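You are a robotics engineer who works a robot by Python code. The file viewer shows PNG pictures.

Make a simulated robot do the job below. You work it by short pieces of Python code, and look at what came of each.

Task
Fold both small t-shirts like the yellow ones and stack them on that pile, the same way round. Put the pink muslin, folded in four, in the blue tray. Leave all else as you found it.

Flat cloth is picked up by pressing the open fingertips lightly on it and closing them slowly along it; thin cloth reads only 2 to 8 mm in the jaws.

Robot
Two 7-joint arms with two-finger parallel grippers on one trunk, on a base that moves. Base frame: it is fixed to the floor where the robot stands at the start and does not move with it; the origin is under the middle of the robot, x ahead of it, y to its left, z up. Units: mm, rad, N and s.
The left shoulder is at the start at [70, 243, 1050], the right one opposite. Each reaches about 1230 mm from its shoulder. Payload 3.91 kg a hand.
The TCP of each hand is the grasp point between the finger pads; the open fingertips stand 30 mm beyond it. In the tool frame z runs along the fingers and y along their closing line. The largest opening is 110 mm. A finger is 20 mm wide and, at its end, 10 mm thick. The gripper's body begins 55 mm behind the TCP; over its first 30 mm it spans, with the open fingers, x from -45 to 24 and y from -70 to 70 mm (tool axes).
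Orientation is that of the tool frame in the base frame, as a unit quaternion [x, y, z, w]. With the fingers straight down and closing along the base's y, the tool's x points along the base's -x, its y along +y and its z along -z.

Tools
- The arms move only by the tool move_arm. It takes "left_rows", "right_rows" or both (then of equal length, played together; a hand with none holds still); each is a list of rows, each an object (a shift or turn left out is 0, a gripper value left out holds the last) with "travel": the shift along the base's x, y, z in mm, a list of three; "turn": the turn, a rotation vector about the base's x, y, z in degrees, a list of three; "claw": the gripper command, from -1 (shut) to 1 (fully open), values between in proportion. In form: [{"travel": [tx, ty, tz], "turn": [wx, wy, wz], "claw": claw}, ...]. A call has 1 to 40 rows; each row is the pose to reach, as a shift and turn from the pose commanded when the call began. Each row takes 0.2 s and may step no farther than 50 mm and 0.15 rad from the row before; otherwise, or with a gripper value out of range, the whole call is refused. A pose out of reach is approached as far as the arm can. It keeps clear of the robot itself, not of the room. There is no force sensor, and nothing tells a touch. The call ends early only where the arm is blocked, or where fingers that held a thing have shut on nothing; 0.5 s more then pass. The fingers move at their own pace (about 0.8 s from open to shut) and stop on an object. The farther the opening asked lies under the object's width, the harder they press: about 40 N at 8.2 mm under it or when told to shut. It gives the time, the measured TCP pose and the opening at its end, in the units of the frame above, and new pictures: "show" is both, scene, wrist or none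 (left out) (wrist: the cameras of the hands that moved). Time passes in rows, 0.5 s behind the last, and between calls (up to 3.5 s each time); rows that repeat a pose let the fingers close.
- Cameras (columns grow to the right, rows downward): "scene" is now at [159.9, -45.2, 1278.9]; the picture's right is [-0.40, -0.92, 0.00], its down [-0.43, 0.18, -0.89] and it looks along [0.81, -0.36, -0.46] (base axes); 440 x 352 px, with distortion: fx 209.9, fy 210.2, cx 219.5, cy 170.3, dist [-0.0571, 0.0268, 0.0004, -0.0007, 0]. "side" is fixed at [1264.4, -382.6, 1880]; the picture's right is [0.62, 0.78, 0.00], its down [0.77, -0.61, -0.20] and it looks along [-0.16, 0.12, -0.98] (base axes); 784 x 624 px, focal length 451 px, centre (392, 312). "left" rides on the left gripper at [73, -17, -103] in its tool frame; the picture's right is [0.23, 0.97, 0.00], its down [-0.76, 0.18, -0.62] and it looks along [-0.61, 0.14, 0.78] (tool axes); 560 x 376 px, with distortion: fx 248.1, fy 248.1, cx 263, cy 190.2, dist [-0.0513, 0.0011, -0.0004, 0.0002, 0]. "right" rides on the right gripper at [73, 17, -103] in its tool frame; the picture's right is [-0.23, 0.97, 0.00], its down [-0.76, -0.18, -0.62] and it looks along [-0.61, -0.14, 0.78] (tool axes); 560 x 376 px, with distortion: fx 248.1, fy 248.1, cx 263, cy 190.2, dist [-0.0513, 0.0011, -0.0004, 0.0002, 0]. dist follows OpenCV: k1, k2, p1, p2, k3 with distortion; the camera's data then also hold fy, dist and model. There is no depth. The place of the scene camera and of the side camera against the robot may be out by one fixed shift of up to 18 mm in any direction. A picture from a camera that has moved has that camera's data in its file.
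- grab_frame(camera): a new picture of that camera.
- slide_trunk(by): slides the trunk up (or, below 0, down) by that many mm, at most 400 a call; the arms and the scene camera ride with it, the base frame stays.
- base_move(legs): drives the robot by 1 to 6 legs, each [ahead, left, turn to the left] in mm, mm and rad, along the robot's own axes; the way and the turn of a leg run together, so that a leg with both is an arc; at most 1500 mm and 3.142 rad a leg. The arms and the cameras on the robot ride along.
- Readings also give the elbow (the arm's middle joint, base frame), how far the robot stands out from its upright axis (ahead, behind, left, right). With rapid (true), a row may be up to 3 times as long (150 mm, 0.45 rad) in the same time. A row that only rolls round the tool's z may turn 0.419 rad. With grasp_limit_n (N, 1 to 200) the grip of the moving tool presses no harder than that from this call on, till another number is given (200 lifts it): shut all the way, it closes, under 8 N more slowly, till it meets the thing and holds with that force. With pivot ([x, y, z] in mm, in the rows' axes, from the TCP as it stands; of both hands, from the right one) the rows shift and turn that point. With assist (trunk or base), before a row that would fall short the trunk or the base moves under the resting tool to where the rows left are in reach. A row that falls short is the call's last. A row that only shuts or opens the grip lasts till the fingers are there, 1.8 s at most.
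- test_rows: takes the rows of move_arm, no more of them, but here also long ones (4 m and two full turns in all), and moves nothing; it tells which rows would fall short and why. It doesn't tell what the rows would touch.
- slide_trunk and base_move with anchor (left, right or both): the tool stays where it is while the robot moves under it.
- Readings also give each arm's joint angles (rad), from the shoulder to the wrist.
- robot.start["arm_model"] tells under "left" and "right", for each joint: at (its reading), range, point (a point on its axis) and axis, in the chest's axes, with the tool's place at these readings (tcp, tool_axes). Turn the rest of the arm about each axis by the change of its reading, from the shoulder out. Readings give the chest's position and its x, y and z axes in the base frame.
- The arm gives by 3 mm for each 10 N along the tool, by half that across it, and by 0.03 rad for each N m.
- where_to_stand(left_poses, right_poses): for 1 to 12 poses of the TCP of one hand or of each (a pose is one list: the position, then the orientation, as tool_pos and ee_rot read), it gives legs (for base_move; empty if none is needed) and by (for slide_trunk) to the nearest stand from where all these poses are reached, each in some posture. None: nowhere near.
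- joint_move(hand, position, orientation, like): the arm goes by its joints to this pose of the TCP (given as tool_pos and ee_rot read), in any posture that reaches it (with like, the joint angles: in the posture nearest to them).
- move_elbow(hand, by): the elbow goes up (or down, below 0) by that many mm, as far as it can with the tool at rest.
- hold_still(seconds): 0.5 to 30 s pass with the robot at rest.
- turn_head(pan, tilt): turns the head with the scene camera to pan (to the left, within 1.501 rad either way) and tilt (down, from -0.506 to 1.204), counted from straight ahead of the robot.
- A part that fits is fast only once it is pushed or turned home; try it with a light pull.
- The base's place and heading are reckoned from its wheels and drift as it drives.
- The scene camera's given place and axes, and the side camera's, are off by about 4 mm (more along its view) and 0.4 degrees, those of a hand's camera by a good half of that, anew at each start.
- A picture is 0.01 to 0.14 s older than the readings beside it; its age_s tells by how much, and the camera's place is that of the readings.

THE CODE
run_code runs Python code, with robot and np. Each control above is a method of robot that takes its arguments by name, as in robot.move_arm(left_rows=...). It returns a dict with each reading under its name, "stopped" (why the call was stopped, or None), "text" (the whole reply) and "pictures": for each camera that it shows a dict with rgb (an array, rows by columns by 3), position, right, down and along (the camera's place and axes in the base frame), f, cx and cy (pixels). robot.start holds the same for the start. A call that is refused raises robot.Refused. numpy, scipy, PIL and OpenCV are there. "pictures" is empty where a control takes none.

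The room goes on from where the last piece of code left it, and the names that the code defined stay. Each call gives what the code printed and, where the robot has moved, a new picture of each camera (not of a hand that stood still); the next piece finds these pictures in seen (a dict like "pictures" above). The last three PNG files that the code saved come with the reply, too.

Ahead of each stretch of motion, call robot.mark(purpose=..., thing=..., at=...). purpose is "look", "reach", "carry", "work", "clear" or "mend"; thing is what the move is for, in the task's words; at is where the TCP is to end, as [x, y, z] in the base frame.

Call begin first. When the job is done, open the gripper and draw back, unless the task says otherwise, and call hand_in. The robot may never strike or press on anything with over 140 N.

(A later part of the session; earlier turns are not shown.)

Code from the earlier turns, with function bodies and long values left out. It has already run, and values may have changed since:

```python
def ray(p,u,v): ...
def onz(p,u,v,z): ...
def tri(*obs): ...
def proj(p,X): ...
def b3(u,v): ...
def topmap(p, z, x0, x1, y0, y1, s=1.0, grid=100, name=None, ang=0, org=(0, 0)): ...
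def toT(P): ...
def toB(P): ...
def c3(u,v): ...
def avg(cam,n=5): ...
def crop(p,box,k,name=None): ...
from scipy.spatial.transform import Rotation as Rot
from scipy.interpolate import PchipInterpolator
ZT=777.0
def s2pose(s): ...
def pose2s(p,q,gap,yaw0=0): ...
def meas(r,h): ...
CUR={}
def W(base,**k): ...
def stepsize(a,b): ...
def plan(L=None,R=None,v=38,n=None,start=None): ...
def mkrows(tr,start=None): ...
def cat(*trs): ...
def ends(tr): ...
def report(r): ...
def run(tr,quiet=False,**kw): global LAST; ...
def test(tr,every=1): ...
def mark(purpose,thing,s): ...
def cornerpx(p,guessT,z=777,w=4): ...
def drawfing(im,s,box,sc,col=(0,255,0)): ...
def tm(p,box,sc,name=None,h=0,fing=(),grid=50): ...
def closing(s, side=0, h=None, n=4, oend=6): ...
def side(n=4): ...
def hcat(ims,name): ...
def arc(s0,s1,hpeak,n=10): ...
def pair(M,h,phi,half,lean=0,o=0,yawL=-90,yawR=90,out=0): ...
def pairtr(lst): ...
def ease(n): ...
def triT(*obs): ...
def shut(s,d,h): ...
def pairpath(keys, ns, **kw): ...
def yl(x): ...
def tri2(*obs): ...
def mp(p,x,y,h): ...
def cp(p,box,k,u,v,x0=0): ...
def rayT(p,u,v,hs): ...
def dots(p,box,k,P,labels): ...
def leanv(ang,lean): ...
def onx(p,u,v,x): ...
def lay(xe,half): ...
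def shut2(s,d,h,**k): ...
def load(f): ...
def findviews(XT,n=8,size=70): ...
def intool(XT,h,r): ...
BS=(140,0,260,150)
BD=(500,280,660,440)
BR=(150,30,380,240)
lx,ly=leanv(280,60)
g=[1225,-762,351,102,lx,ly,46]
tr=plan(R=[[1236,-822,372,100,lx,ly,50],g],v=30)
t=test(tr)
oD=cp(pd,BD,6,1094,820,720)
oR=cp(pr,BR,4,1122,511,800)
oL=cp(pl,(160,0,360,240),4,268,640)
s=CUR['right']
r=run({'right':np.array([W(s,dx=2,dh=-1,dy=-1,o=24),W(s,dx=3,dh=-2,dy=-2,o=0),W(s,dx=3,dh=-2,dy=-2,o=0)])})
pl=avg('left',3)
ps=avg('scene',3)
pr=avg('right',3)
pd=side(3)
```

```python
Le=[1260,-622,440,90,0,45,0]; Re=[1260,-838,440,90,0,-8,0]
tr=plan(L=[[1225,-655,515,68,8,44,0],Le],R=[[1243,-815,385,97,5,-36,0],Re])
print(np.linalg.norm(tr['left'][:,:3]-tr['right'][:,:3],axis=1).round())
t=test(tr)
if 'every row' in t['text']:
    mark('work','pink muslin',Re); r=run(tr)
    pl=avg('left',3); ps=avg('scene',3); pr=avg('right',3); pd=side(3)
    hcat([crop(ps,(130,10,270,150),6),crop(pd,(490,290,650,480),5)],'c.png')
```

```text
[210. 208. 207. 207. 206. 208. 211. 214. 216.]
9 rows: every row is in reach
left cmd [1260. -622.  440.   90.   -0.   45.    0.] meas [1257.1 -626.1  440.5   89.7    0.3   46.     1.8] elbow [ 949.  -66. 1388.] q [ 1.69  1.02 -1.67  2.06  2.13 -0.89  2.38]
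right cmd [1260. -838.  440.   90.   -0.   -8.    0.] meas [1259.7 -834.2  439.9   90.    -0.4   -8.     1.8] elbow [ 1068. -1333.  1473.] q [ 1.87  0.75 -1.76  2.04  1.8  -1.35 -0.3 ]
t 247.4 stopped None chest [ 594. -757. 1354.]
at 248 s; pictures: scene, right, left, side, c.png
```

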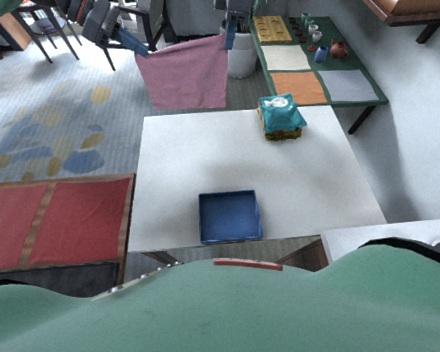

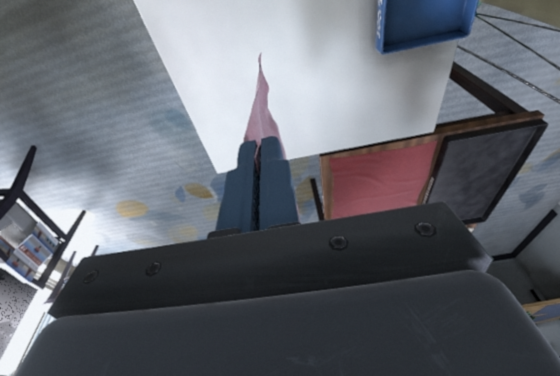

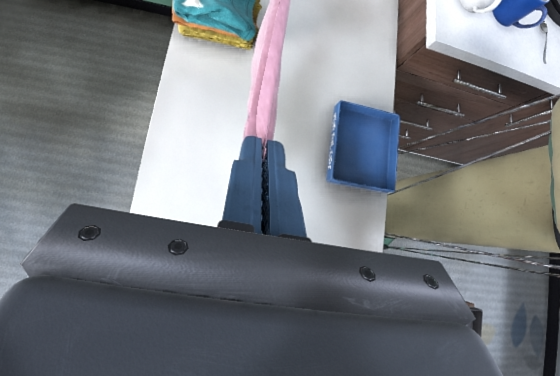

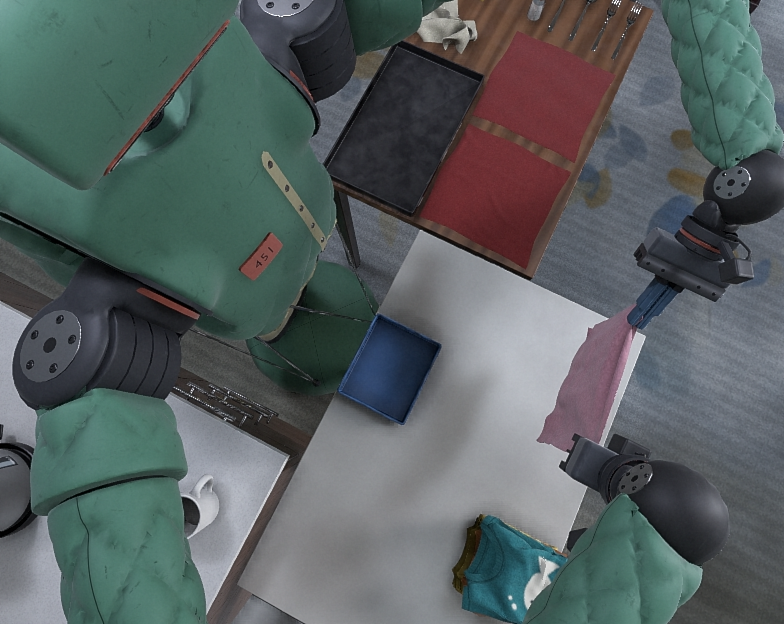

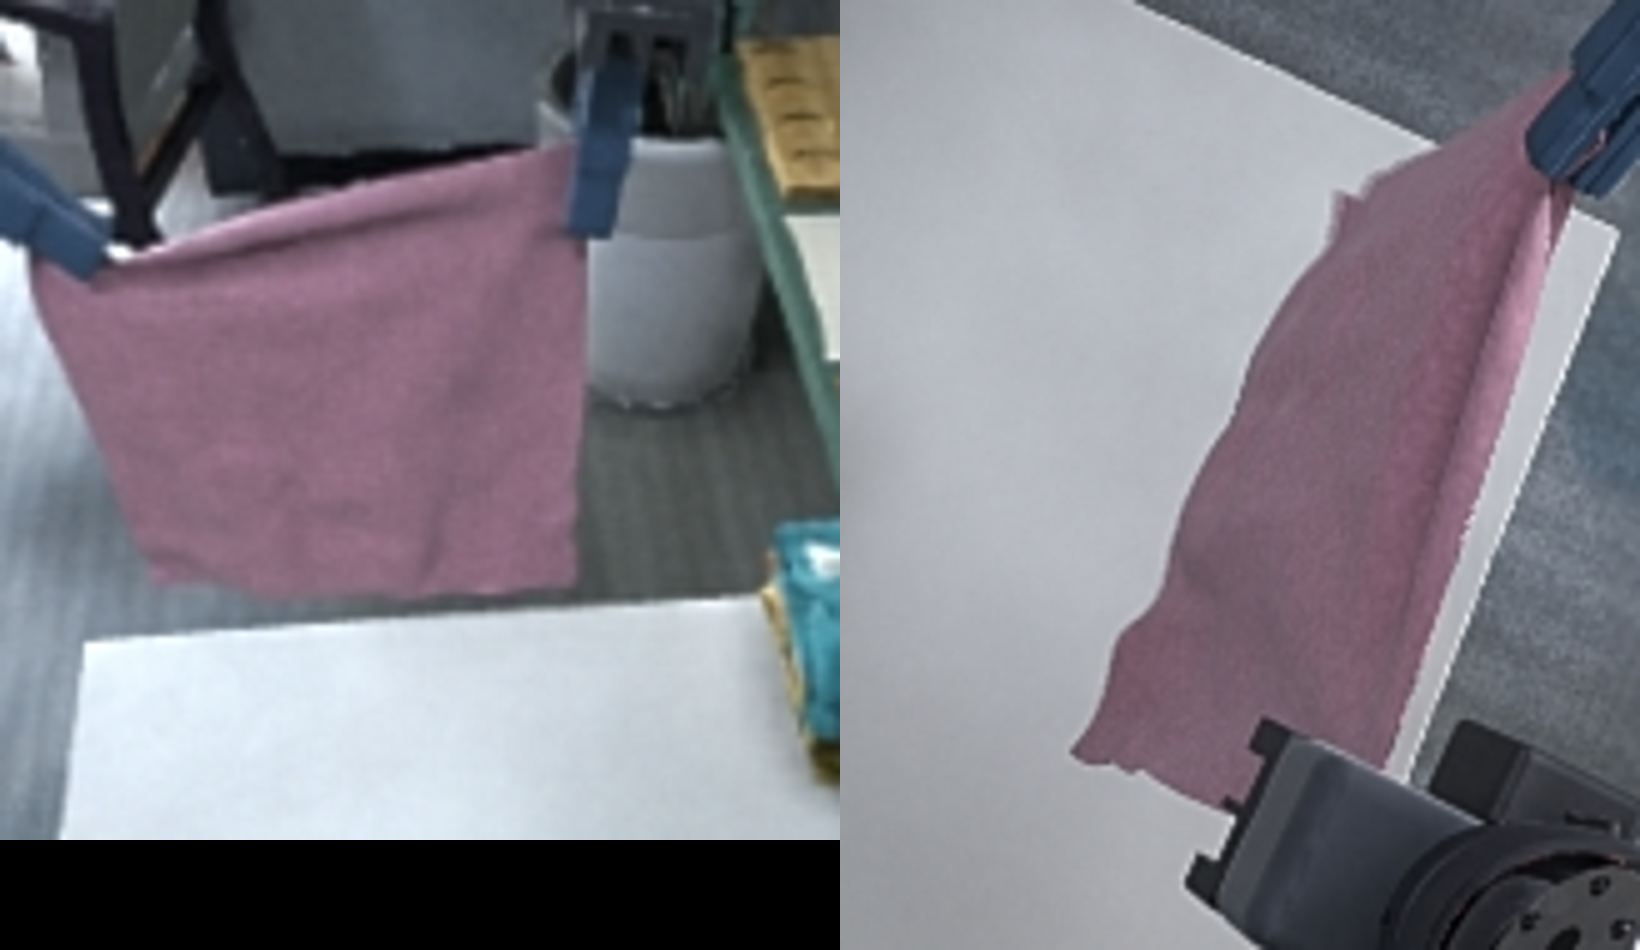

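```python
Le=W(CUR['left'],y=-630,h=446); Re=W(CUR['right'],y=-832,h=434)
mark('work','pink muslin',Re); r=run(plan(L=[Le],R=[Re],n=[2]))
pl=avg('left',3); ps=avg('scene',3); pr=avg('right',3); pd=side(3)
BS=(130,10,270,150); BD=(490,290,650,480)
hcat([crop(ps,BS,6),crop(pd,BD,5)],'c.png')
hcat([crop(pl,(180,0,360,200),4),crop(pr,(170,20,350,220),4)],'c2.png')
```

```text
left cmd [1260. -630.  446.   90.   -0.   45.    0.] meas [1257.7 -628.8  445.2   89.9    0.2   45.1    1.8] elbow [ 952.  -69. 1392.] q [ 1.7   1.02 -1.67  2.06  2.13 -0.9   2.41]
right cmd [1260. -832.  434.   90.   -0.   -8.    0.] meas [1260.1 -831.3  433.8   89.9   -0.4   -7.7    1.8] elbow [ 1070. -1330.  1471.] q [ 1.87  0.74 -1.76  2.04  1.79 -1.35 -0.29]
t 248.4 stopped None chest [ 594. -757. 1354.]
at 249 s; pictures: scene, right, left, side, c.png, c2.png
```

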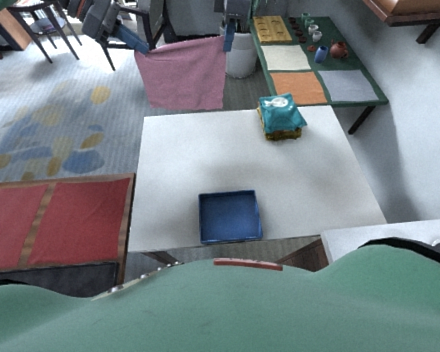

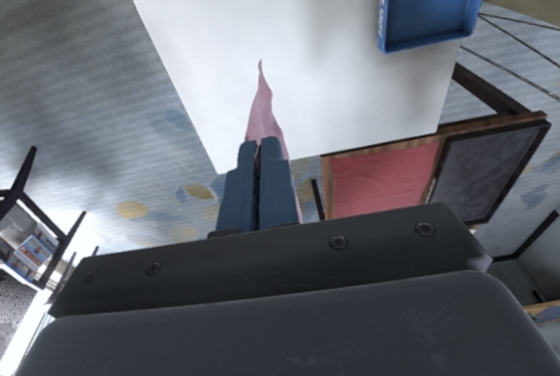

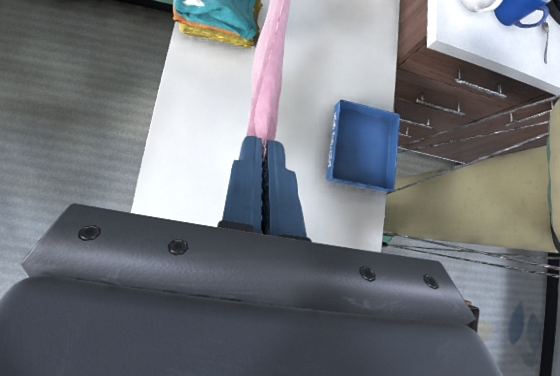

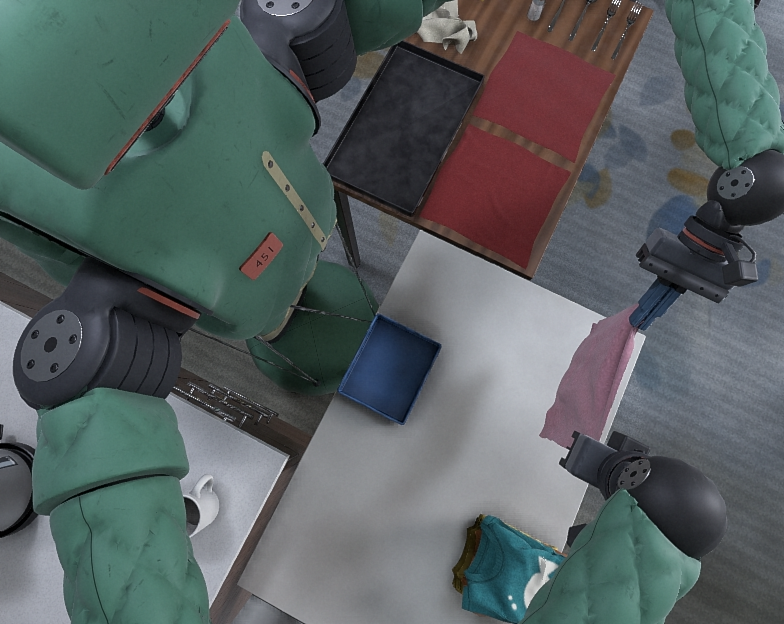

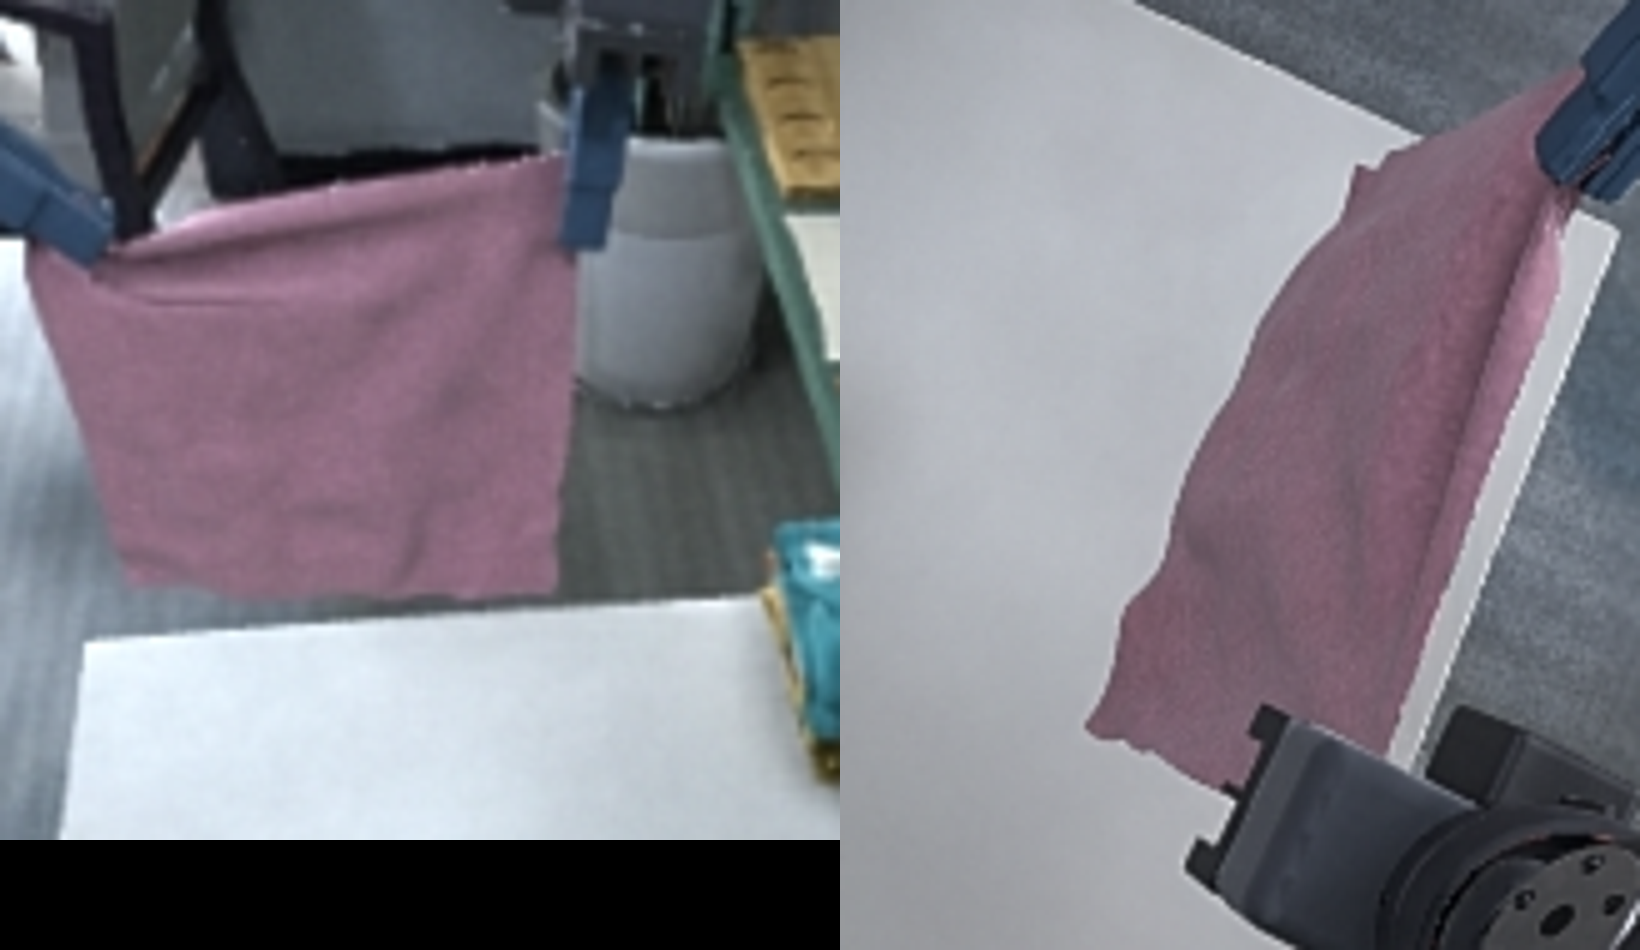

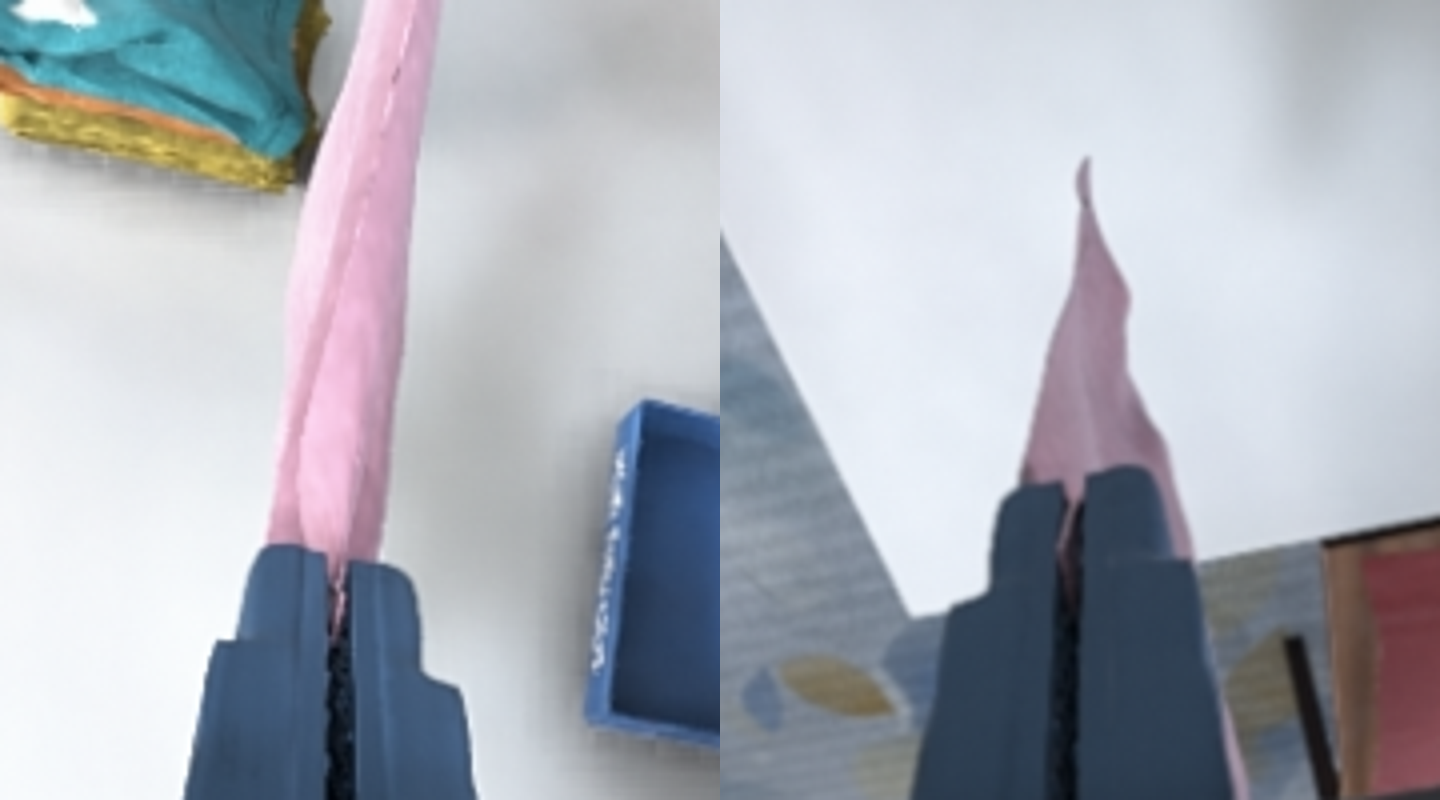

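```python
print('K1',tri2(cp(pd,BD,5,1086,727,840),cp(pr,(170,20,350,220),4,1088,156,720)),tri2(cp(pd,BD,5,1086,727,840),cp(ps,BS,6,556+16,591)))
print('B',tri2(cp(pd,BD,5,1358,165,840),cp(ps,BS,6,128+16,584)))
def onx(o,x):
    O,d=ray(*o); O=toT(O); d=toT(d); t=(x-O[0])/d[0]; X=O+t*d; X[2]-=ZT; return X.round(1)
for n,(u,v) in dict(TL=(26,250),TR=(566,156),Ltip=(100,245),Rtip=(585,248),BL=(128,584),BR=(556,591),midtop=(330,186)).items(): print(n,onx(cp(ps,BS,6,u+16,v),1258))
```

```text
K1 (array([1259. , -820.2,  238.9]), [0.3, 0.3]) (array([1261.6, -821.9,  227.1]), [2.6, 2.6])
B (array([1269.9, -580.7,  243.2]), [1.5, 1.5])
TL [1258.  -592.8  443.6]
TR [1258.  -822.5  471.8]
Ltip [1258.  -624.2  444. ]
Rtip [1258.  -832.   432.2]
BL [1258.  -586.   253.7]
BR [1258.  -824.   229.6]
midtop [1258.  -724.5  463.7]
at 249 s; pictures: none, as the robot has not moved
```

```python
def body(s,hand):
    p,R_=s2pose(s); 
    if not hasattr(R_,'apply'): R_=Rot.from_quat(R_) if np.shape(R_)==(4,) else Rot.from_matrix(R_)
    cy=-17 if hand=='left' else 17
    pts=[(x,y,z) for x in(-45,24) for y in(-70,70) for z in(-55,-85)]+[(x,y,-130) for x in(-58,40) for y in(-72,72)]+[(73+a,cy+b,-103+c) for a in(-22,22) for b in(-22,22) for c in(-25,15)]
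    X=np.array([toT(np.array(p)+R_.apply(q)) for q in pts]); X[:,2]-=ZT; return X
def two(keys,ns):
    # keys: x,h,lean x,left lean y,left dh
    K=np.array(keys,float); t=np.r_[0,np.cumsum(ns)]; P=PchipInterpolator(t,K)(np.arange(1,t[-1]+1))
    return {'left':np.array([[p[0],-630,p[1]+p[4],90,p[2],p[3],0] for p in P]),'right':np.array([[p[0],-832,p[1],90,p[2],-8,0] for p in P])}
tr=two([[1260,434,0,45,12],[1303,325,-5,44,8],[1316,228,-12,42,4],[1268,176,-18,40,2],[1172,108,-20,38,0],[1085,52,-20,38,0]],[4,3,3,4,5])
for h in tr:
    print(h,min(body(s,h)[:,2].min() for s in tr[h]).round(),max(stepsize(a,b)[0] for a,b in zip([CUR[h]]+list(tr[h][:-1]),tr[h])))
t=test(tr)
```

```text
left 65.0 36.665193664316675
right 104.0 35.464725616959534
19 rows: every row is in reach
at 249 s; pictures: scene, side
```

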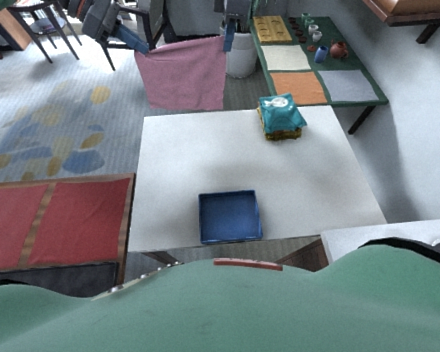

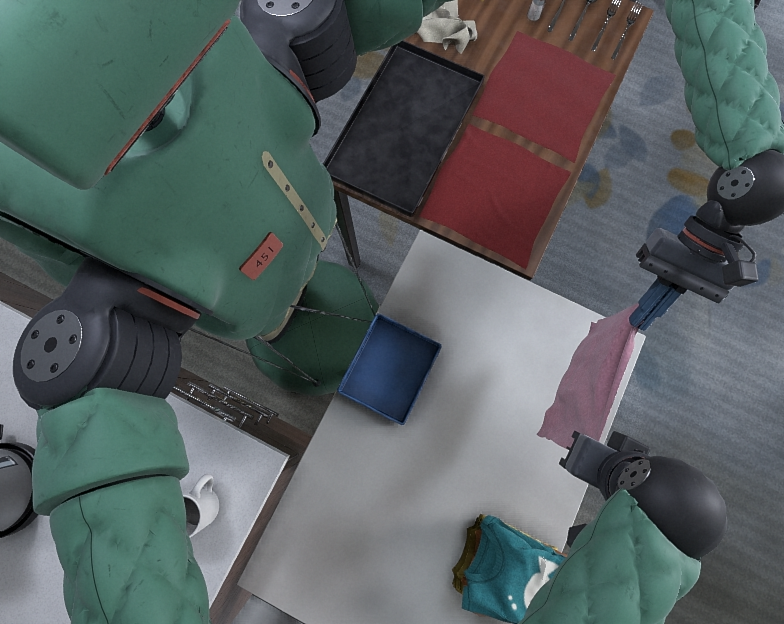

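```python
p0=load('pics/573_left.json')
def onz(o,z):
    O,d=ray(*o); t=(z-O[2])/d[2]; return toT(O+t*d).round()
print('white mug',tri2((pd,185,512),(p0,85,60)))
for nm,(u,v) in dict(bottle_top=(126,86),carton_top=(167,68),kettle_top=(30,84)).items():
    O,d=ray(p0,u,v); O=toT(O); d=toT(d)
    print(nm,[ (O+(y-O[1])/d[1]*d).round() for y in (-1300,-1450,-1600)])
print(onz((pd,10,480),1100),onz((pd,288,455),900))
```

```text
white mug (array([  740.5, -1228.1,   235. ]), [0.9, 0.9])
bottle_top [array([  801., -1300.,  1066.]), array([  702., -1450.,  1099.]), array([  602., -1600.,  1132.])]
carton_top [array([  918., -1300.,   995.]), array([  844., -1450.,  1012.]), array([  771., -1600.,  1029.])]
kettle_top [array([  483., -1300.,  1127.]), array([  313., -1450.,  1174.]), array([  143., -1600.,  1220.])]
[  483. -1281.  1100.] [  843. -1081.   900.]
at 249 s; pictures: none, as the robot has not moved
```

```python
mark('work','pink muslin',tr['right'][-1]); r=run(tr)
pl=avg('left',3); ps=avg('scene',3); pr=avg('right',3); pd=side(3)
MB=(1030,1380,-900,-540)
hcat([tm(pd,MB,2.4,h=4),tm(ps,MB,2.4,h=4)],'c.png')
```

```text
left cmd [1085. -630.   52.   90.  -20.   38.    0.] meas [1081.2 -629.1   52.    90.   -19.6   38.6    1.8] elbow [ 800.  -55. 1109.] q [ 0.56  1.07 -1.31  2.27  0.69 -0.64  2.82]
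right cmd [1085. -832.   52.   90.  -20.   -8.    0.] meas [1085.  -831.    52.7   90.   -20.1   -7.9    1.8] elbow [ 1075. -1320.  1225.] q [ 1.32  0.71 -2.1   2.31  0.52 -1.2   0.36]
t 253.2 stopped None chest [ 590. -757. 1351.]
at 253 s; pictures: scene, right, left, side, c.png
```

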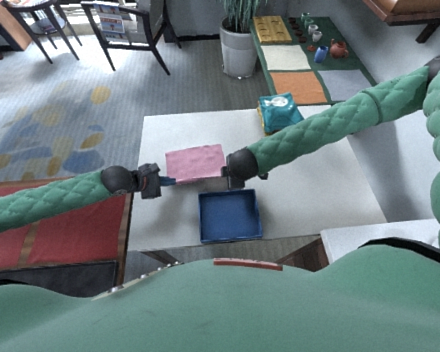

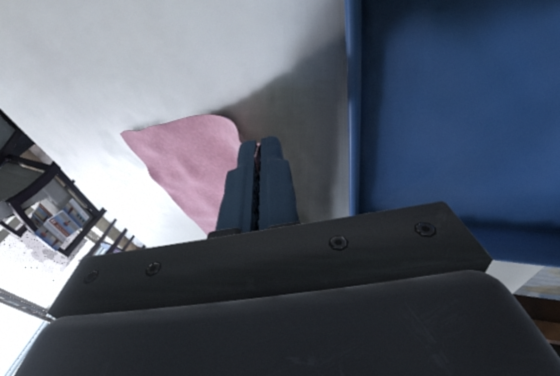

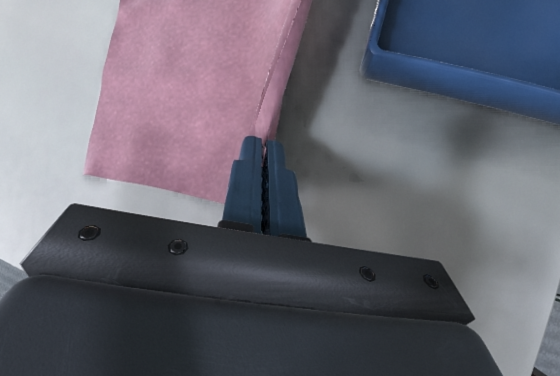

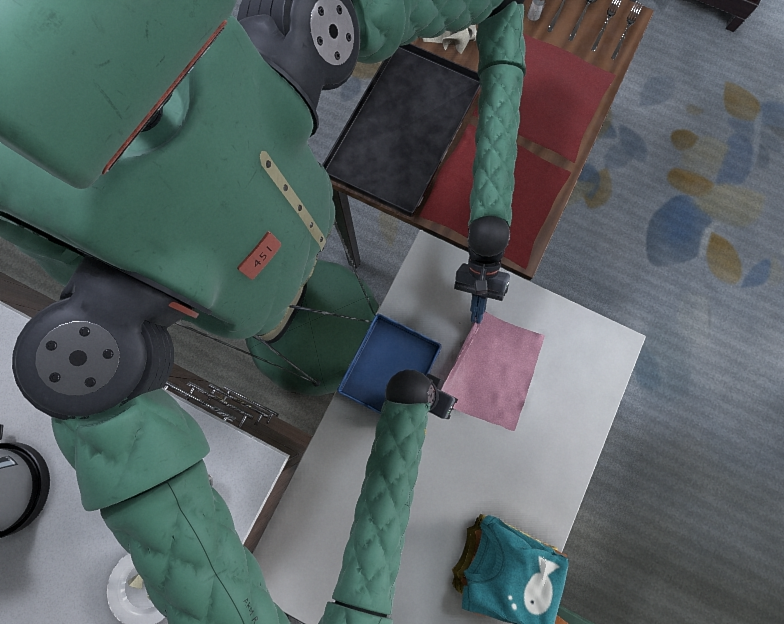

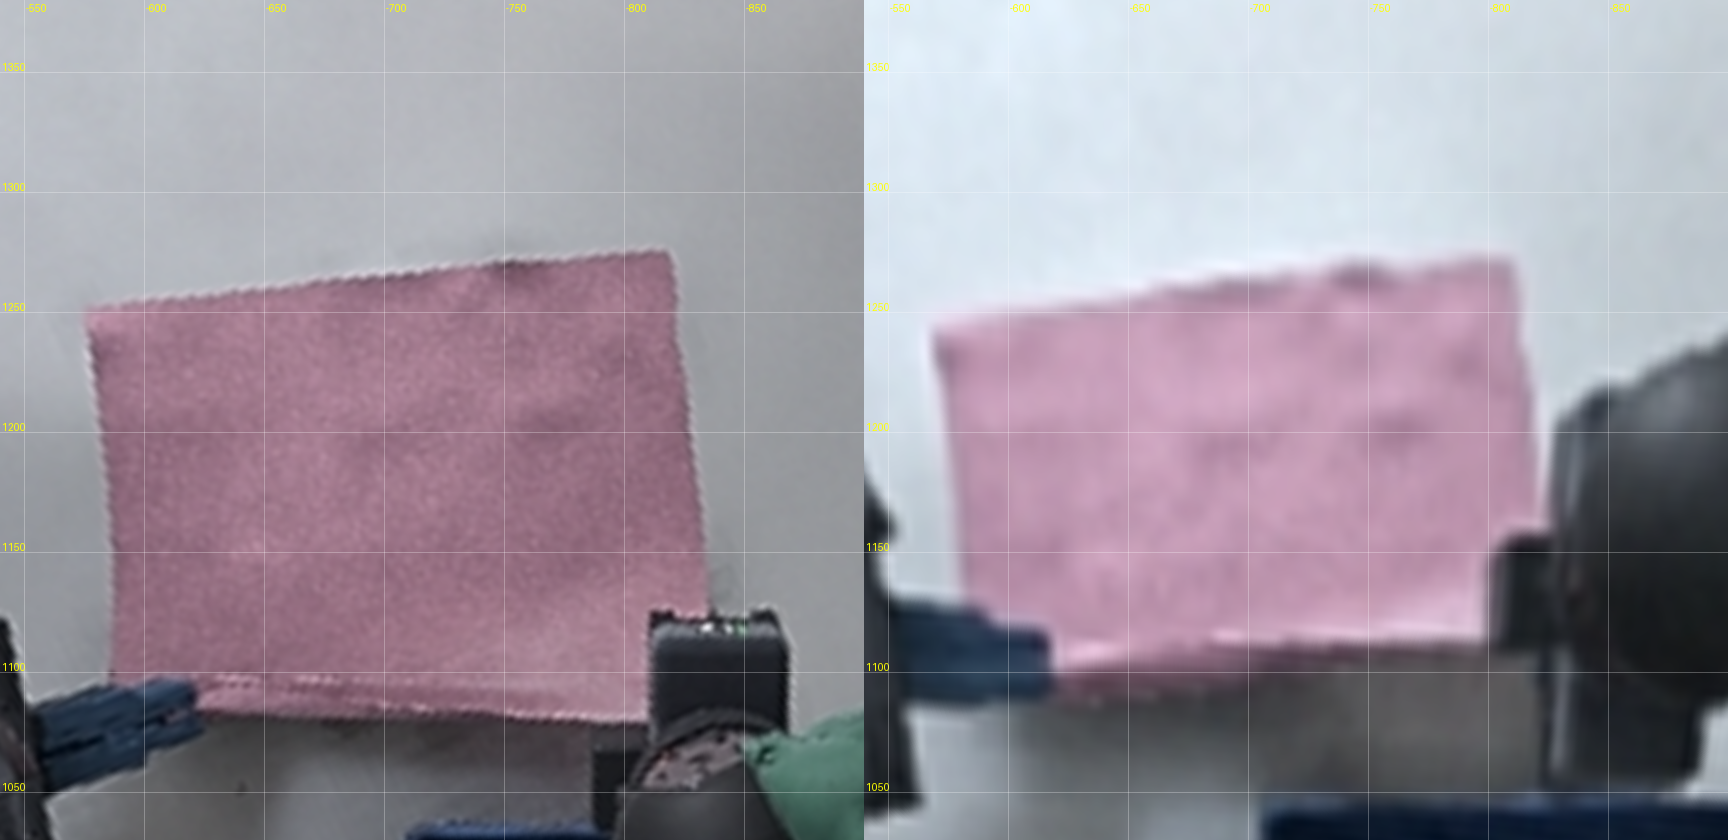

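```python
def onh(o,h):
    O,d=ray(*o); t=(ZT+h-O[2])/d[2]; X=toT(O+t*d); X[2]-=ZT; return X.round(1)
print('B by left cam',onh((pl,85,175),4),'K1 by right cam',onh((pr,120,132),4))
Le=[1204,-612,12,92,22,36,0]; Re=[1240,-812.5,12,95,25,-6,0]
tr=plan(L=[[1105,-626,62,90,-8,38,0],[1155,-618,56,91,8,37,0],Le],R=[[1118,-828,70,92,-7,-8,0],[1180,-820,63,94,10,-7,0],Re],n=[3,3,4])
print(np.linalg.norm(tr['left'][:,:3]-tr['right'][:,:3],axis=1).round())
for h in tr: print(h,min(body(s,h)[:,2].min() for s in tr[h]).round())
t=test(tr)
if 'every row' in t['text']:
    mark('work','pink muslin',Re); r=run(tr)
    pl=avg('left',3); ps=avg('scene',3); pr=avg('right',3); pd=side(3)
    hcat([tm(pd,MB,2.4,h=4),tm(ps,MB,2.4,h=4)],'c.png')
    hcat([crop(pl,(100,0,460,240),3),crop(pr,(100,40,380,240),3)],'c2.png')
```

```text
B by left cam [1249.6 -573.5    4. ] K1 by right cam [1271.7 -817.     4. ]
[202. 202. 203. 203. 203. 204. 204. 204. 204. 204.]
left 24.0
right 56.0
10 rows: every row is in reach
left cmd [1204. -612.   12.   92.   22.   36.    0.] meas [1201.5 -612.5   13.7   92.1   22.    36.8    1.8] elbow [ 941. -134. 1102.] q [ 0.86  0.83 -1.37  1.72  1.82 -1.15  2.22]
right cmd [1240.  -812.5   12.    95.    25.    -6.     0. ] meas [1238.9 -810.6   12.    95.1   24.7   -6.1    1.8] elbow [ 1135. -1230.  1240.] q [ 1.37  0.52 -1.98  1.62  1.82 -1.17 -0.65]
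t 255.7 stopped None chest [ 595. -757. 1351.]
at 256 s; pictures: scene, right, left, side, c.png, c2.png
```

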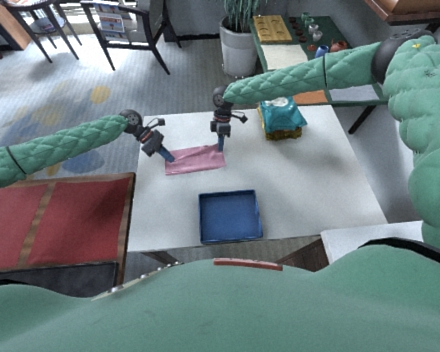

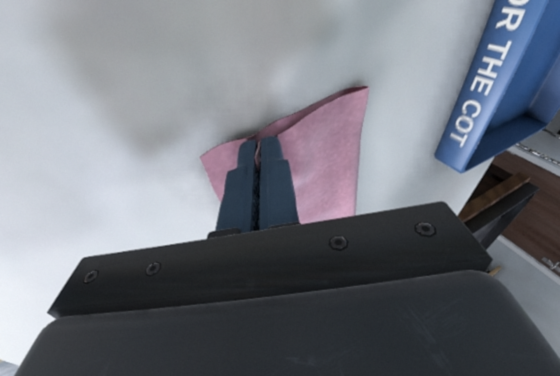

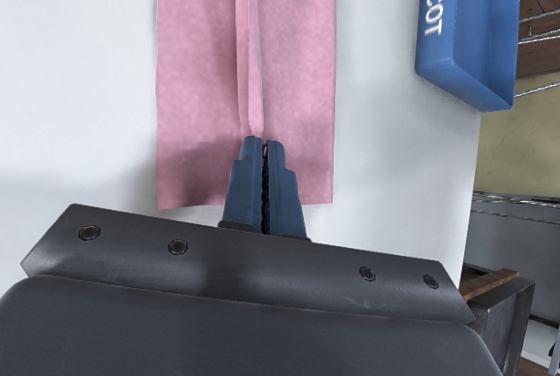

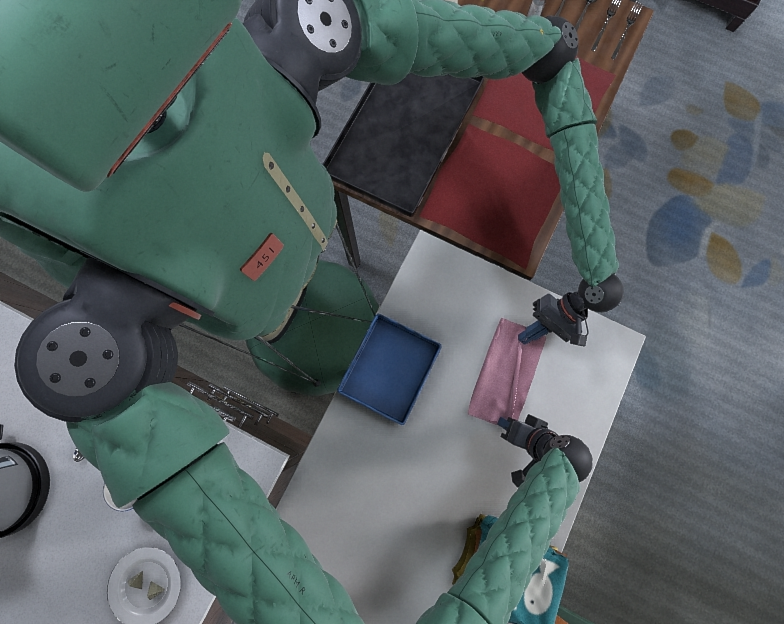

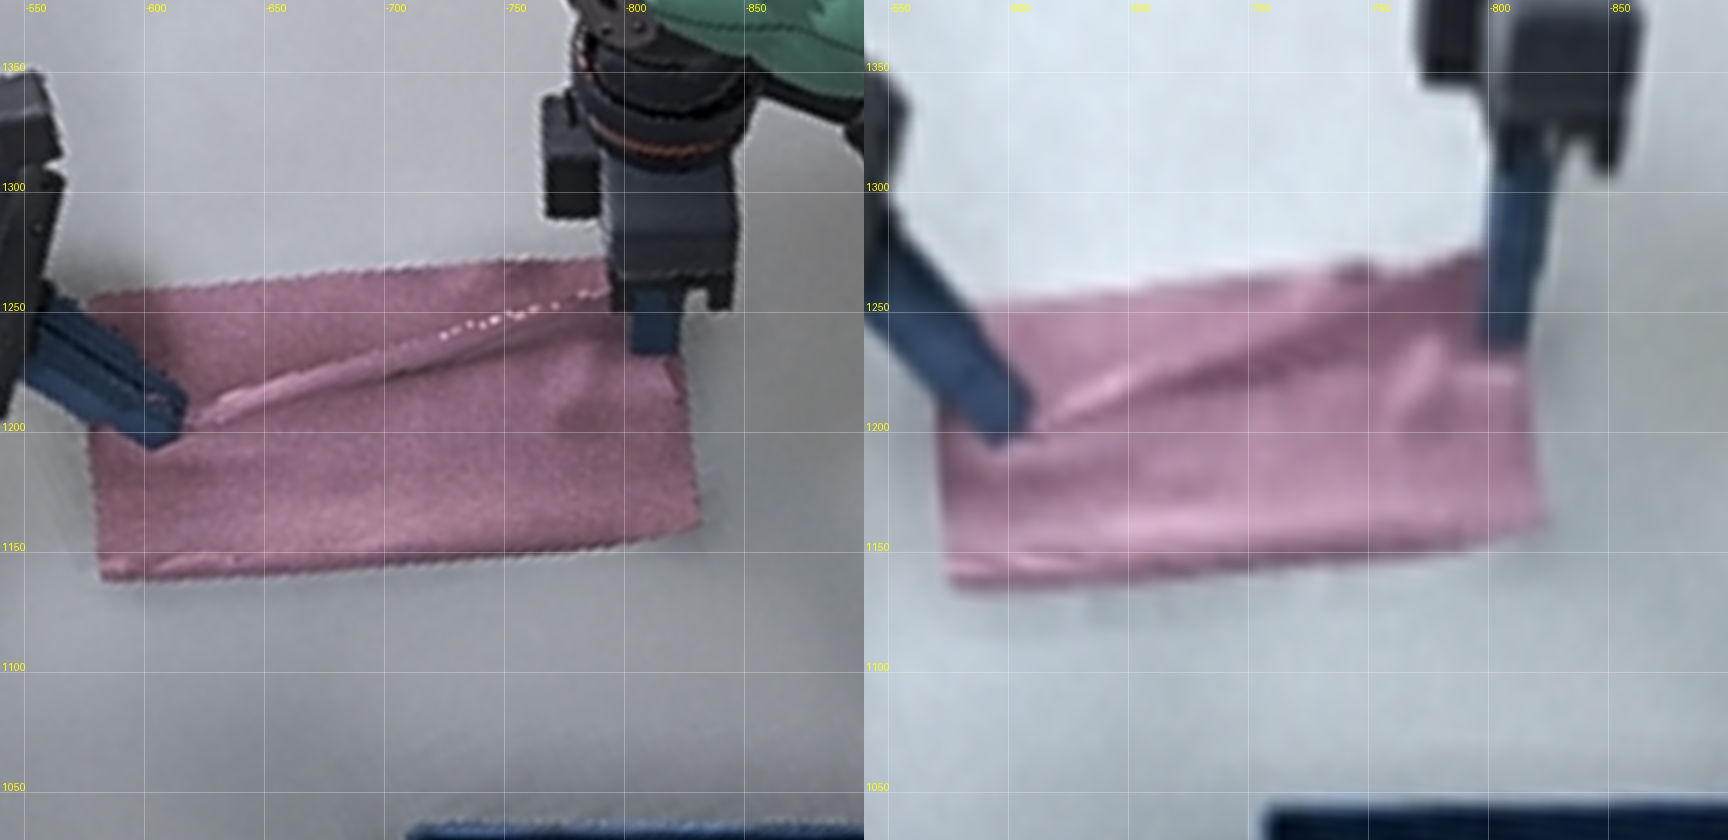

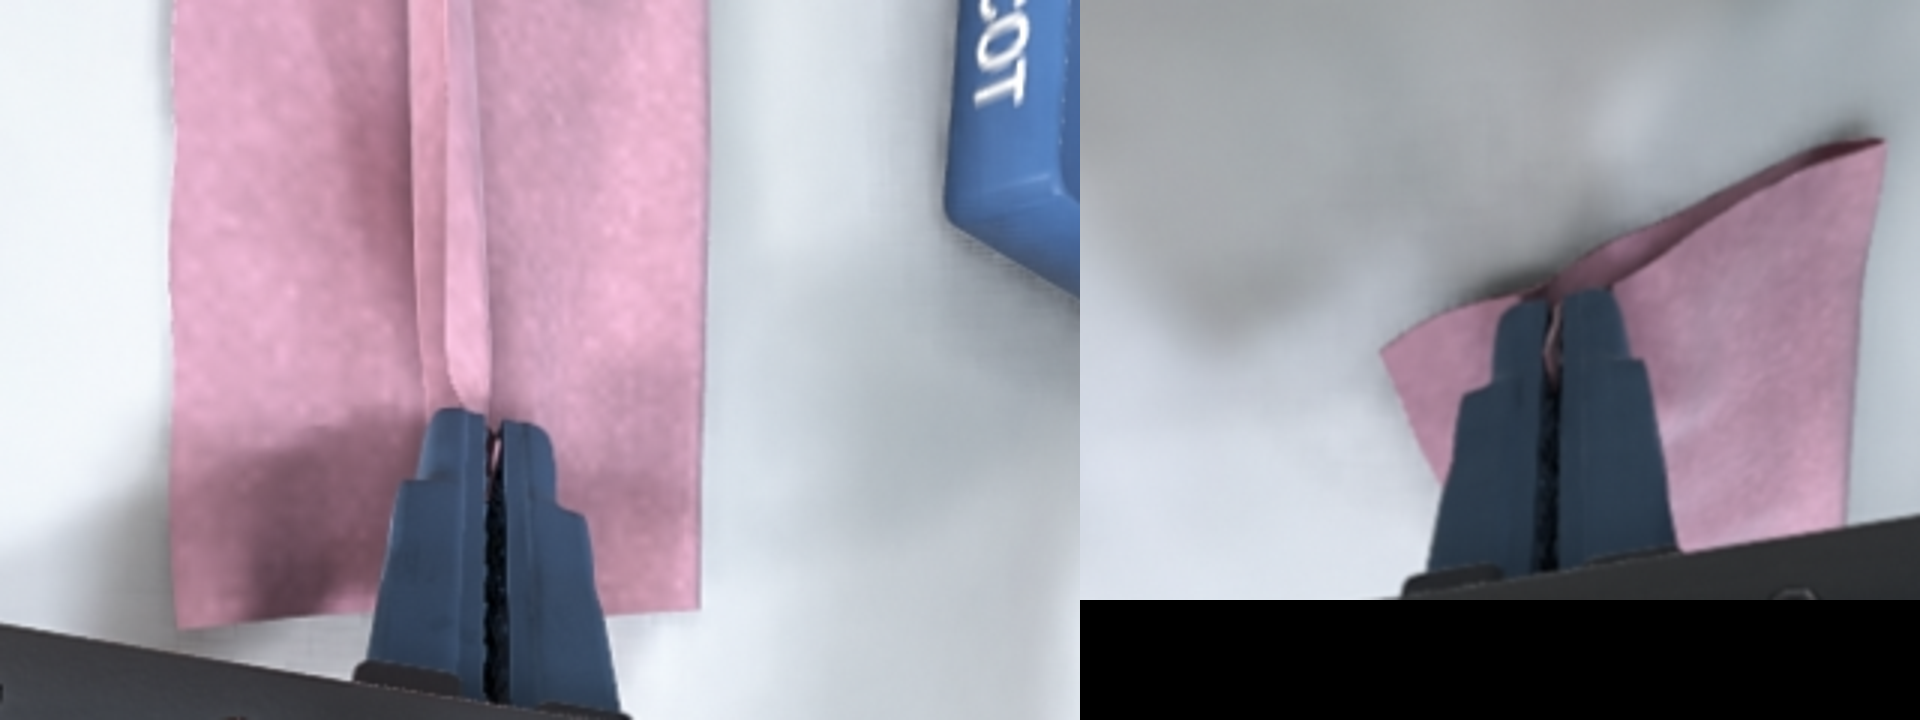

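```python
Lr=np.array([[1206,-611,17,92,19,36,16],[1216,-606,19,92,14,35,28],[1233,-598,19,92,10,34,28],[1251,-588,22,92,8,33,28],[1266,-574,46,91,6,31,28],[1266,-560,84,90,4,29,28],[1258,-550,115,90,2,27,28],[1250,-545,130,90,0,25,28]],float)
Rr=np.array([[1242,-812,14,95,22,-6,16],[1252,-811,14,95,16,-5,28],[1268,-810,13,95,9,-4,28],[1285,-808,17,95,4,-3,28],[1296,-806,44,92,2,-2,28],[1290,-800,82,86,0,-1,28],[1275,-790,113,79,0,0,28],[1260,-780,130,72,0,0,28]],float)
tr={'left':Lr,'right':Rr}
for h in tr: print(h,[tuple(np.round(stepsize(a,b),2)) for a,b in zip([CUR[h]]+list(tr[h][:-1]),tr[h])])
t=test(tr)
if 'every row' in t['text']:
    mark('clear','pink muslin',Rr[-1]); r=run(tr)
    pl=avg('left',3); ps=avg('scene',3); pr=avg('right',3); pd=side(3)
    hcat([tm(pd,MB,2.4,h=4),tm(ps,MB,2.4,h=4)],'c.png')
    hcat([tm(pl,MB,2.4,h=4),tm(pr,MB,2.4,h=4)],'c2.png')
```

```text
left [(np.float64(5.66), np.float64(0.05)), (np.float64(9.5), np.float64(0.09)), (np.float64(16.94), np.float64(0.07)), (np.float64(19.86), np.float64(0.04)), (np.float64(31.28), np.float64(0.05)), (np.float64(40.79), np.float64(0.05)), (np.float64(34.04), np.float64(0.05)), (np.float64(18.36), np.float64(0.05))]
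right [(np.float64(2.73), np.float64(0.05)), (np.float64(7.27), np.float64(0.11)), (np.float64(12.52), np.float64(0.12)), (np.float64(15.25), np.float64(0.09)), (np.float64(28.96), np.float64(0.07)), (np.float64(39.23), np.float64(0.11)), (np.float64(36.01), np.float64(0.12)), (np.float64(24.78), np.float64(0.12))]
8 rows: every row is in reach
left cmd [1250. -545.  130.   90.    0.   25.   28.] meas [1247.3 -544.8  130.2   90.2   -0.1   25.    28.1] elbow [ 917.  -75. 1187.] q [ 1.02  1.   -1.35  1.97  1.47 -1.1   2.43]
right cmd [1260. -780.  130.   72.    0.    0.   28.] meas [1259.2 -780.4  129.9   71.9   -0.2    0.1   27.7] elbow [ 1148. -1227.  1342.] q [ 1.58  0.52 -2.02  1.9   1.42 -1.15  0.18]
t 258.6 stopped None chest [ 595. -756. 1350.]
at 259 s; pictures: scene, right, left, side, c.png, c2.png
```

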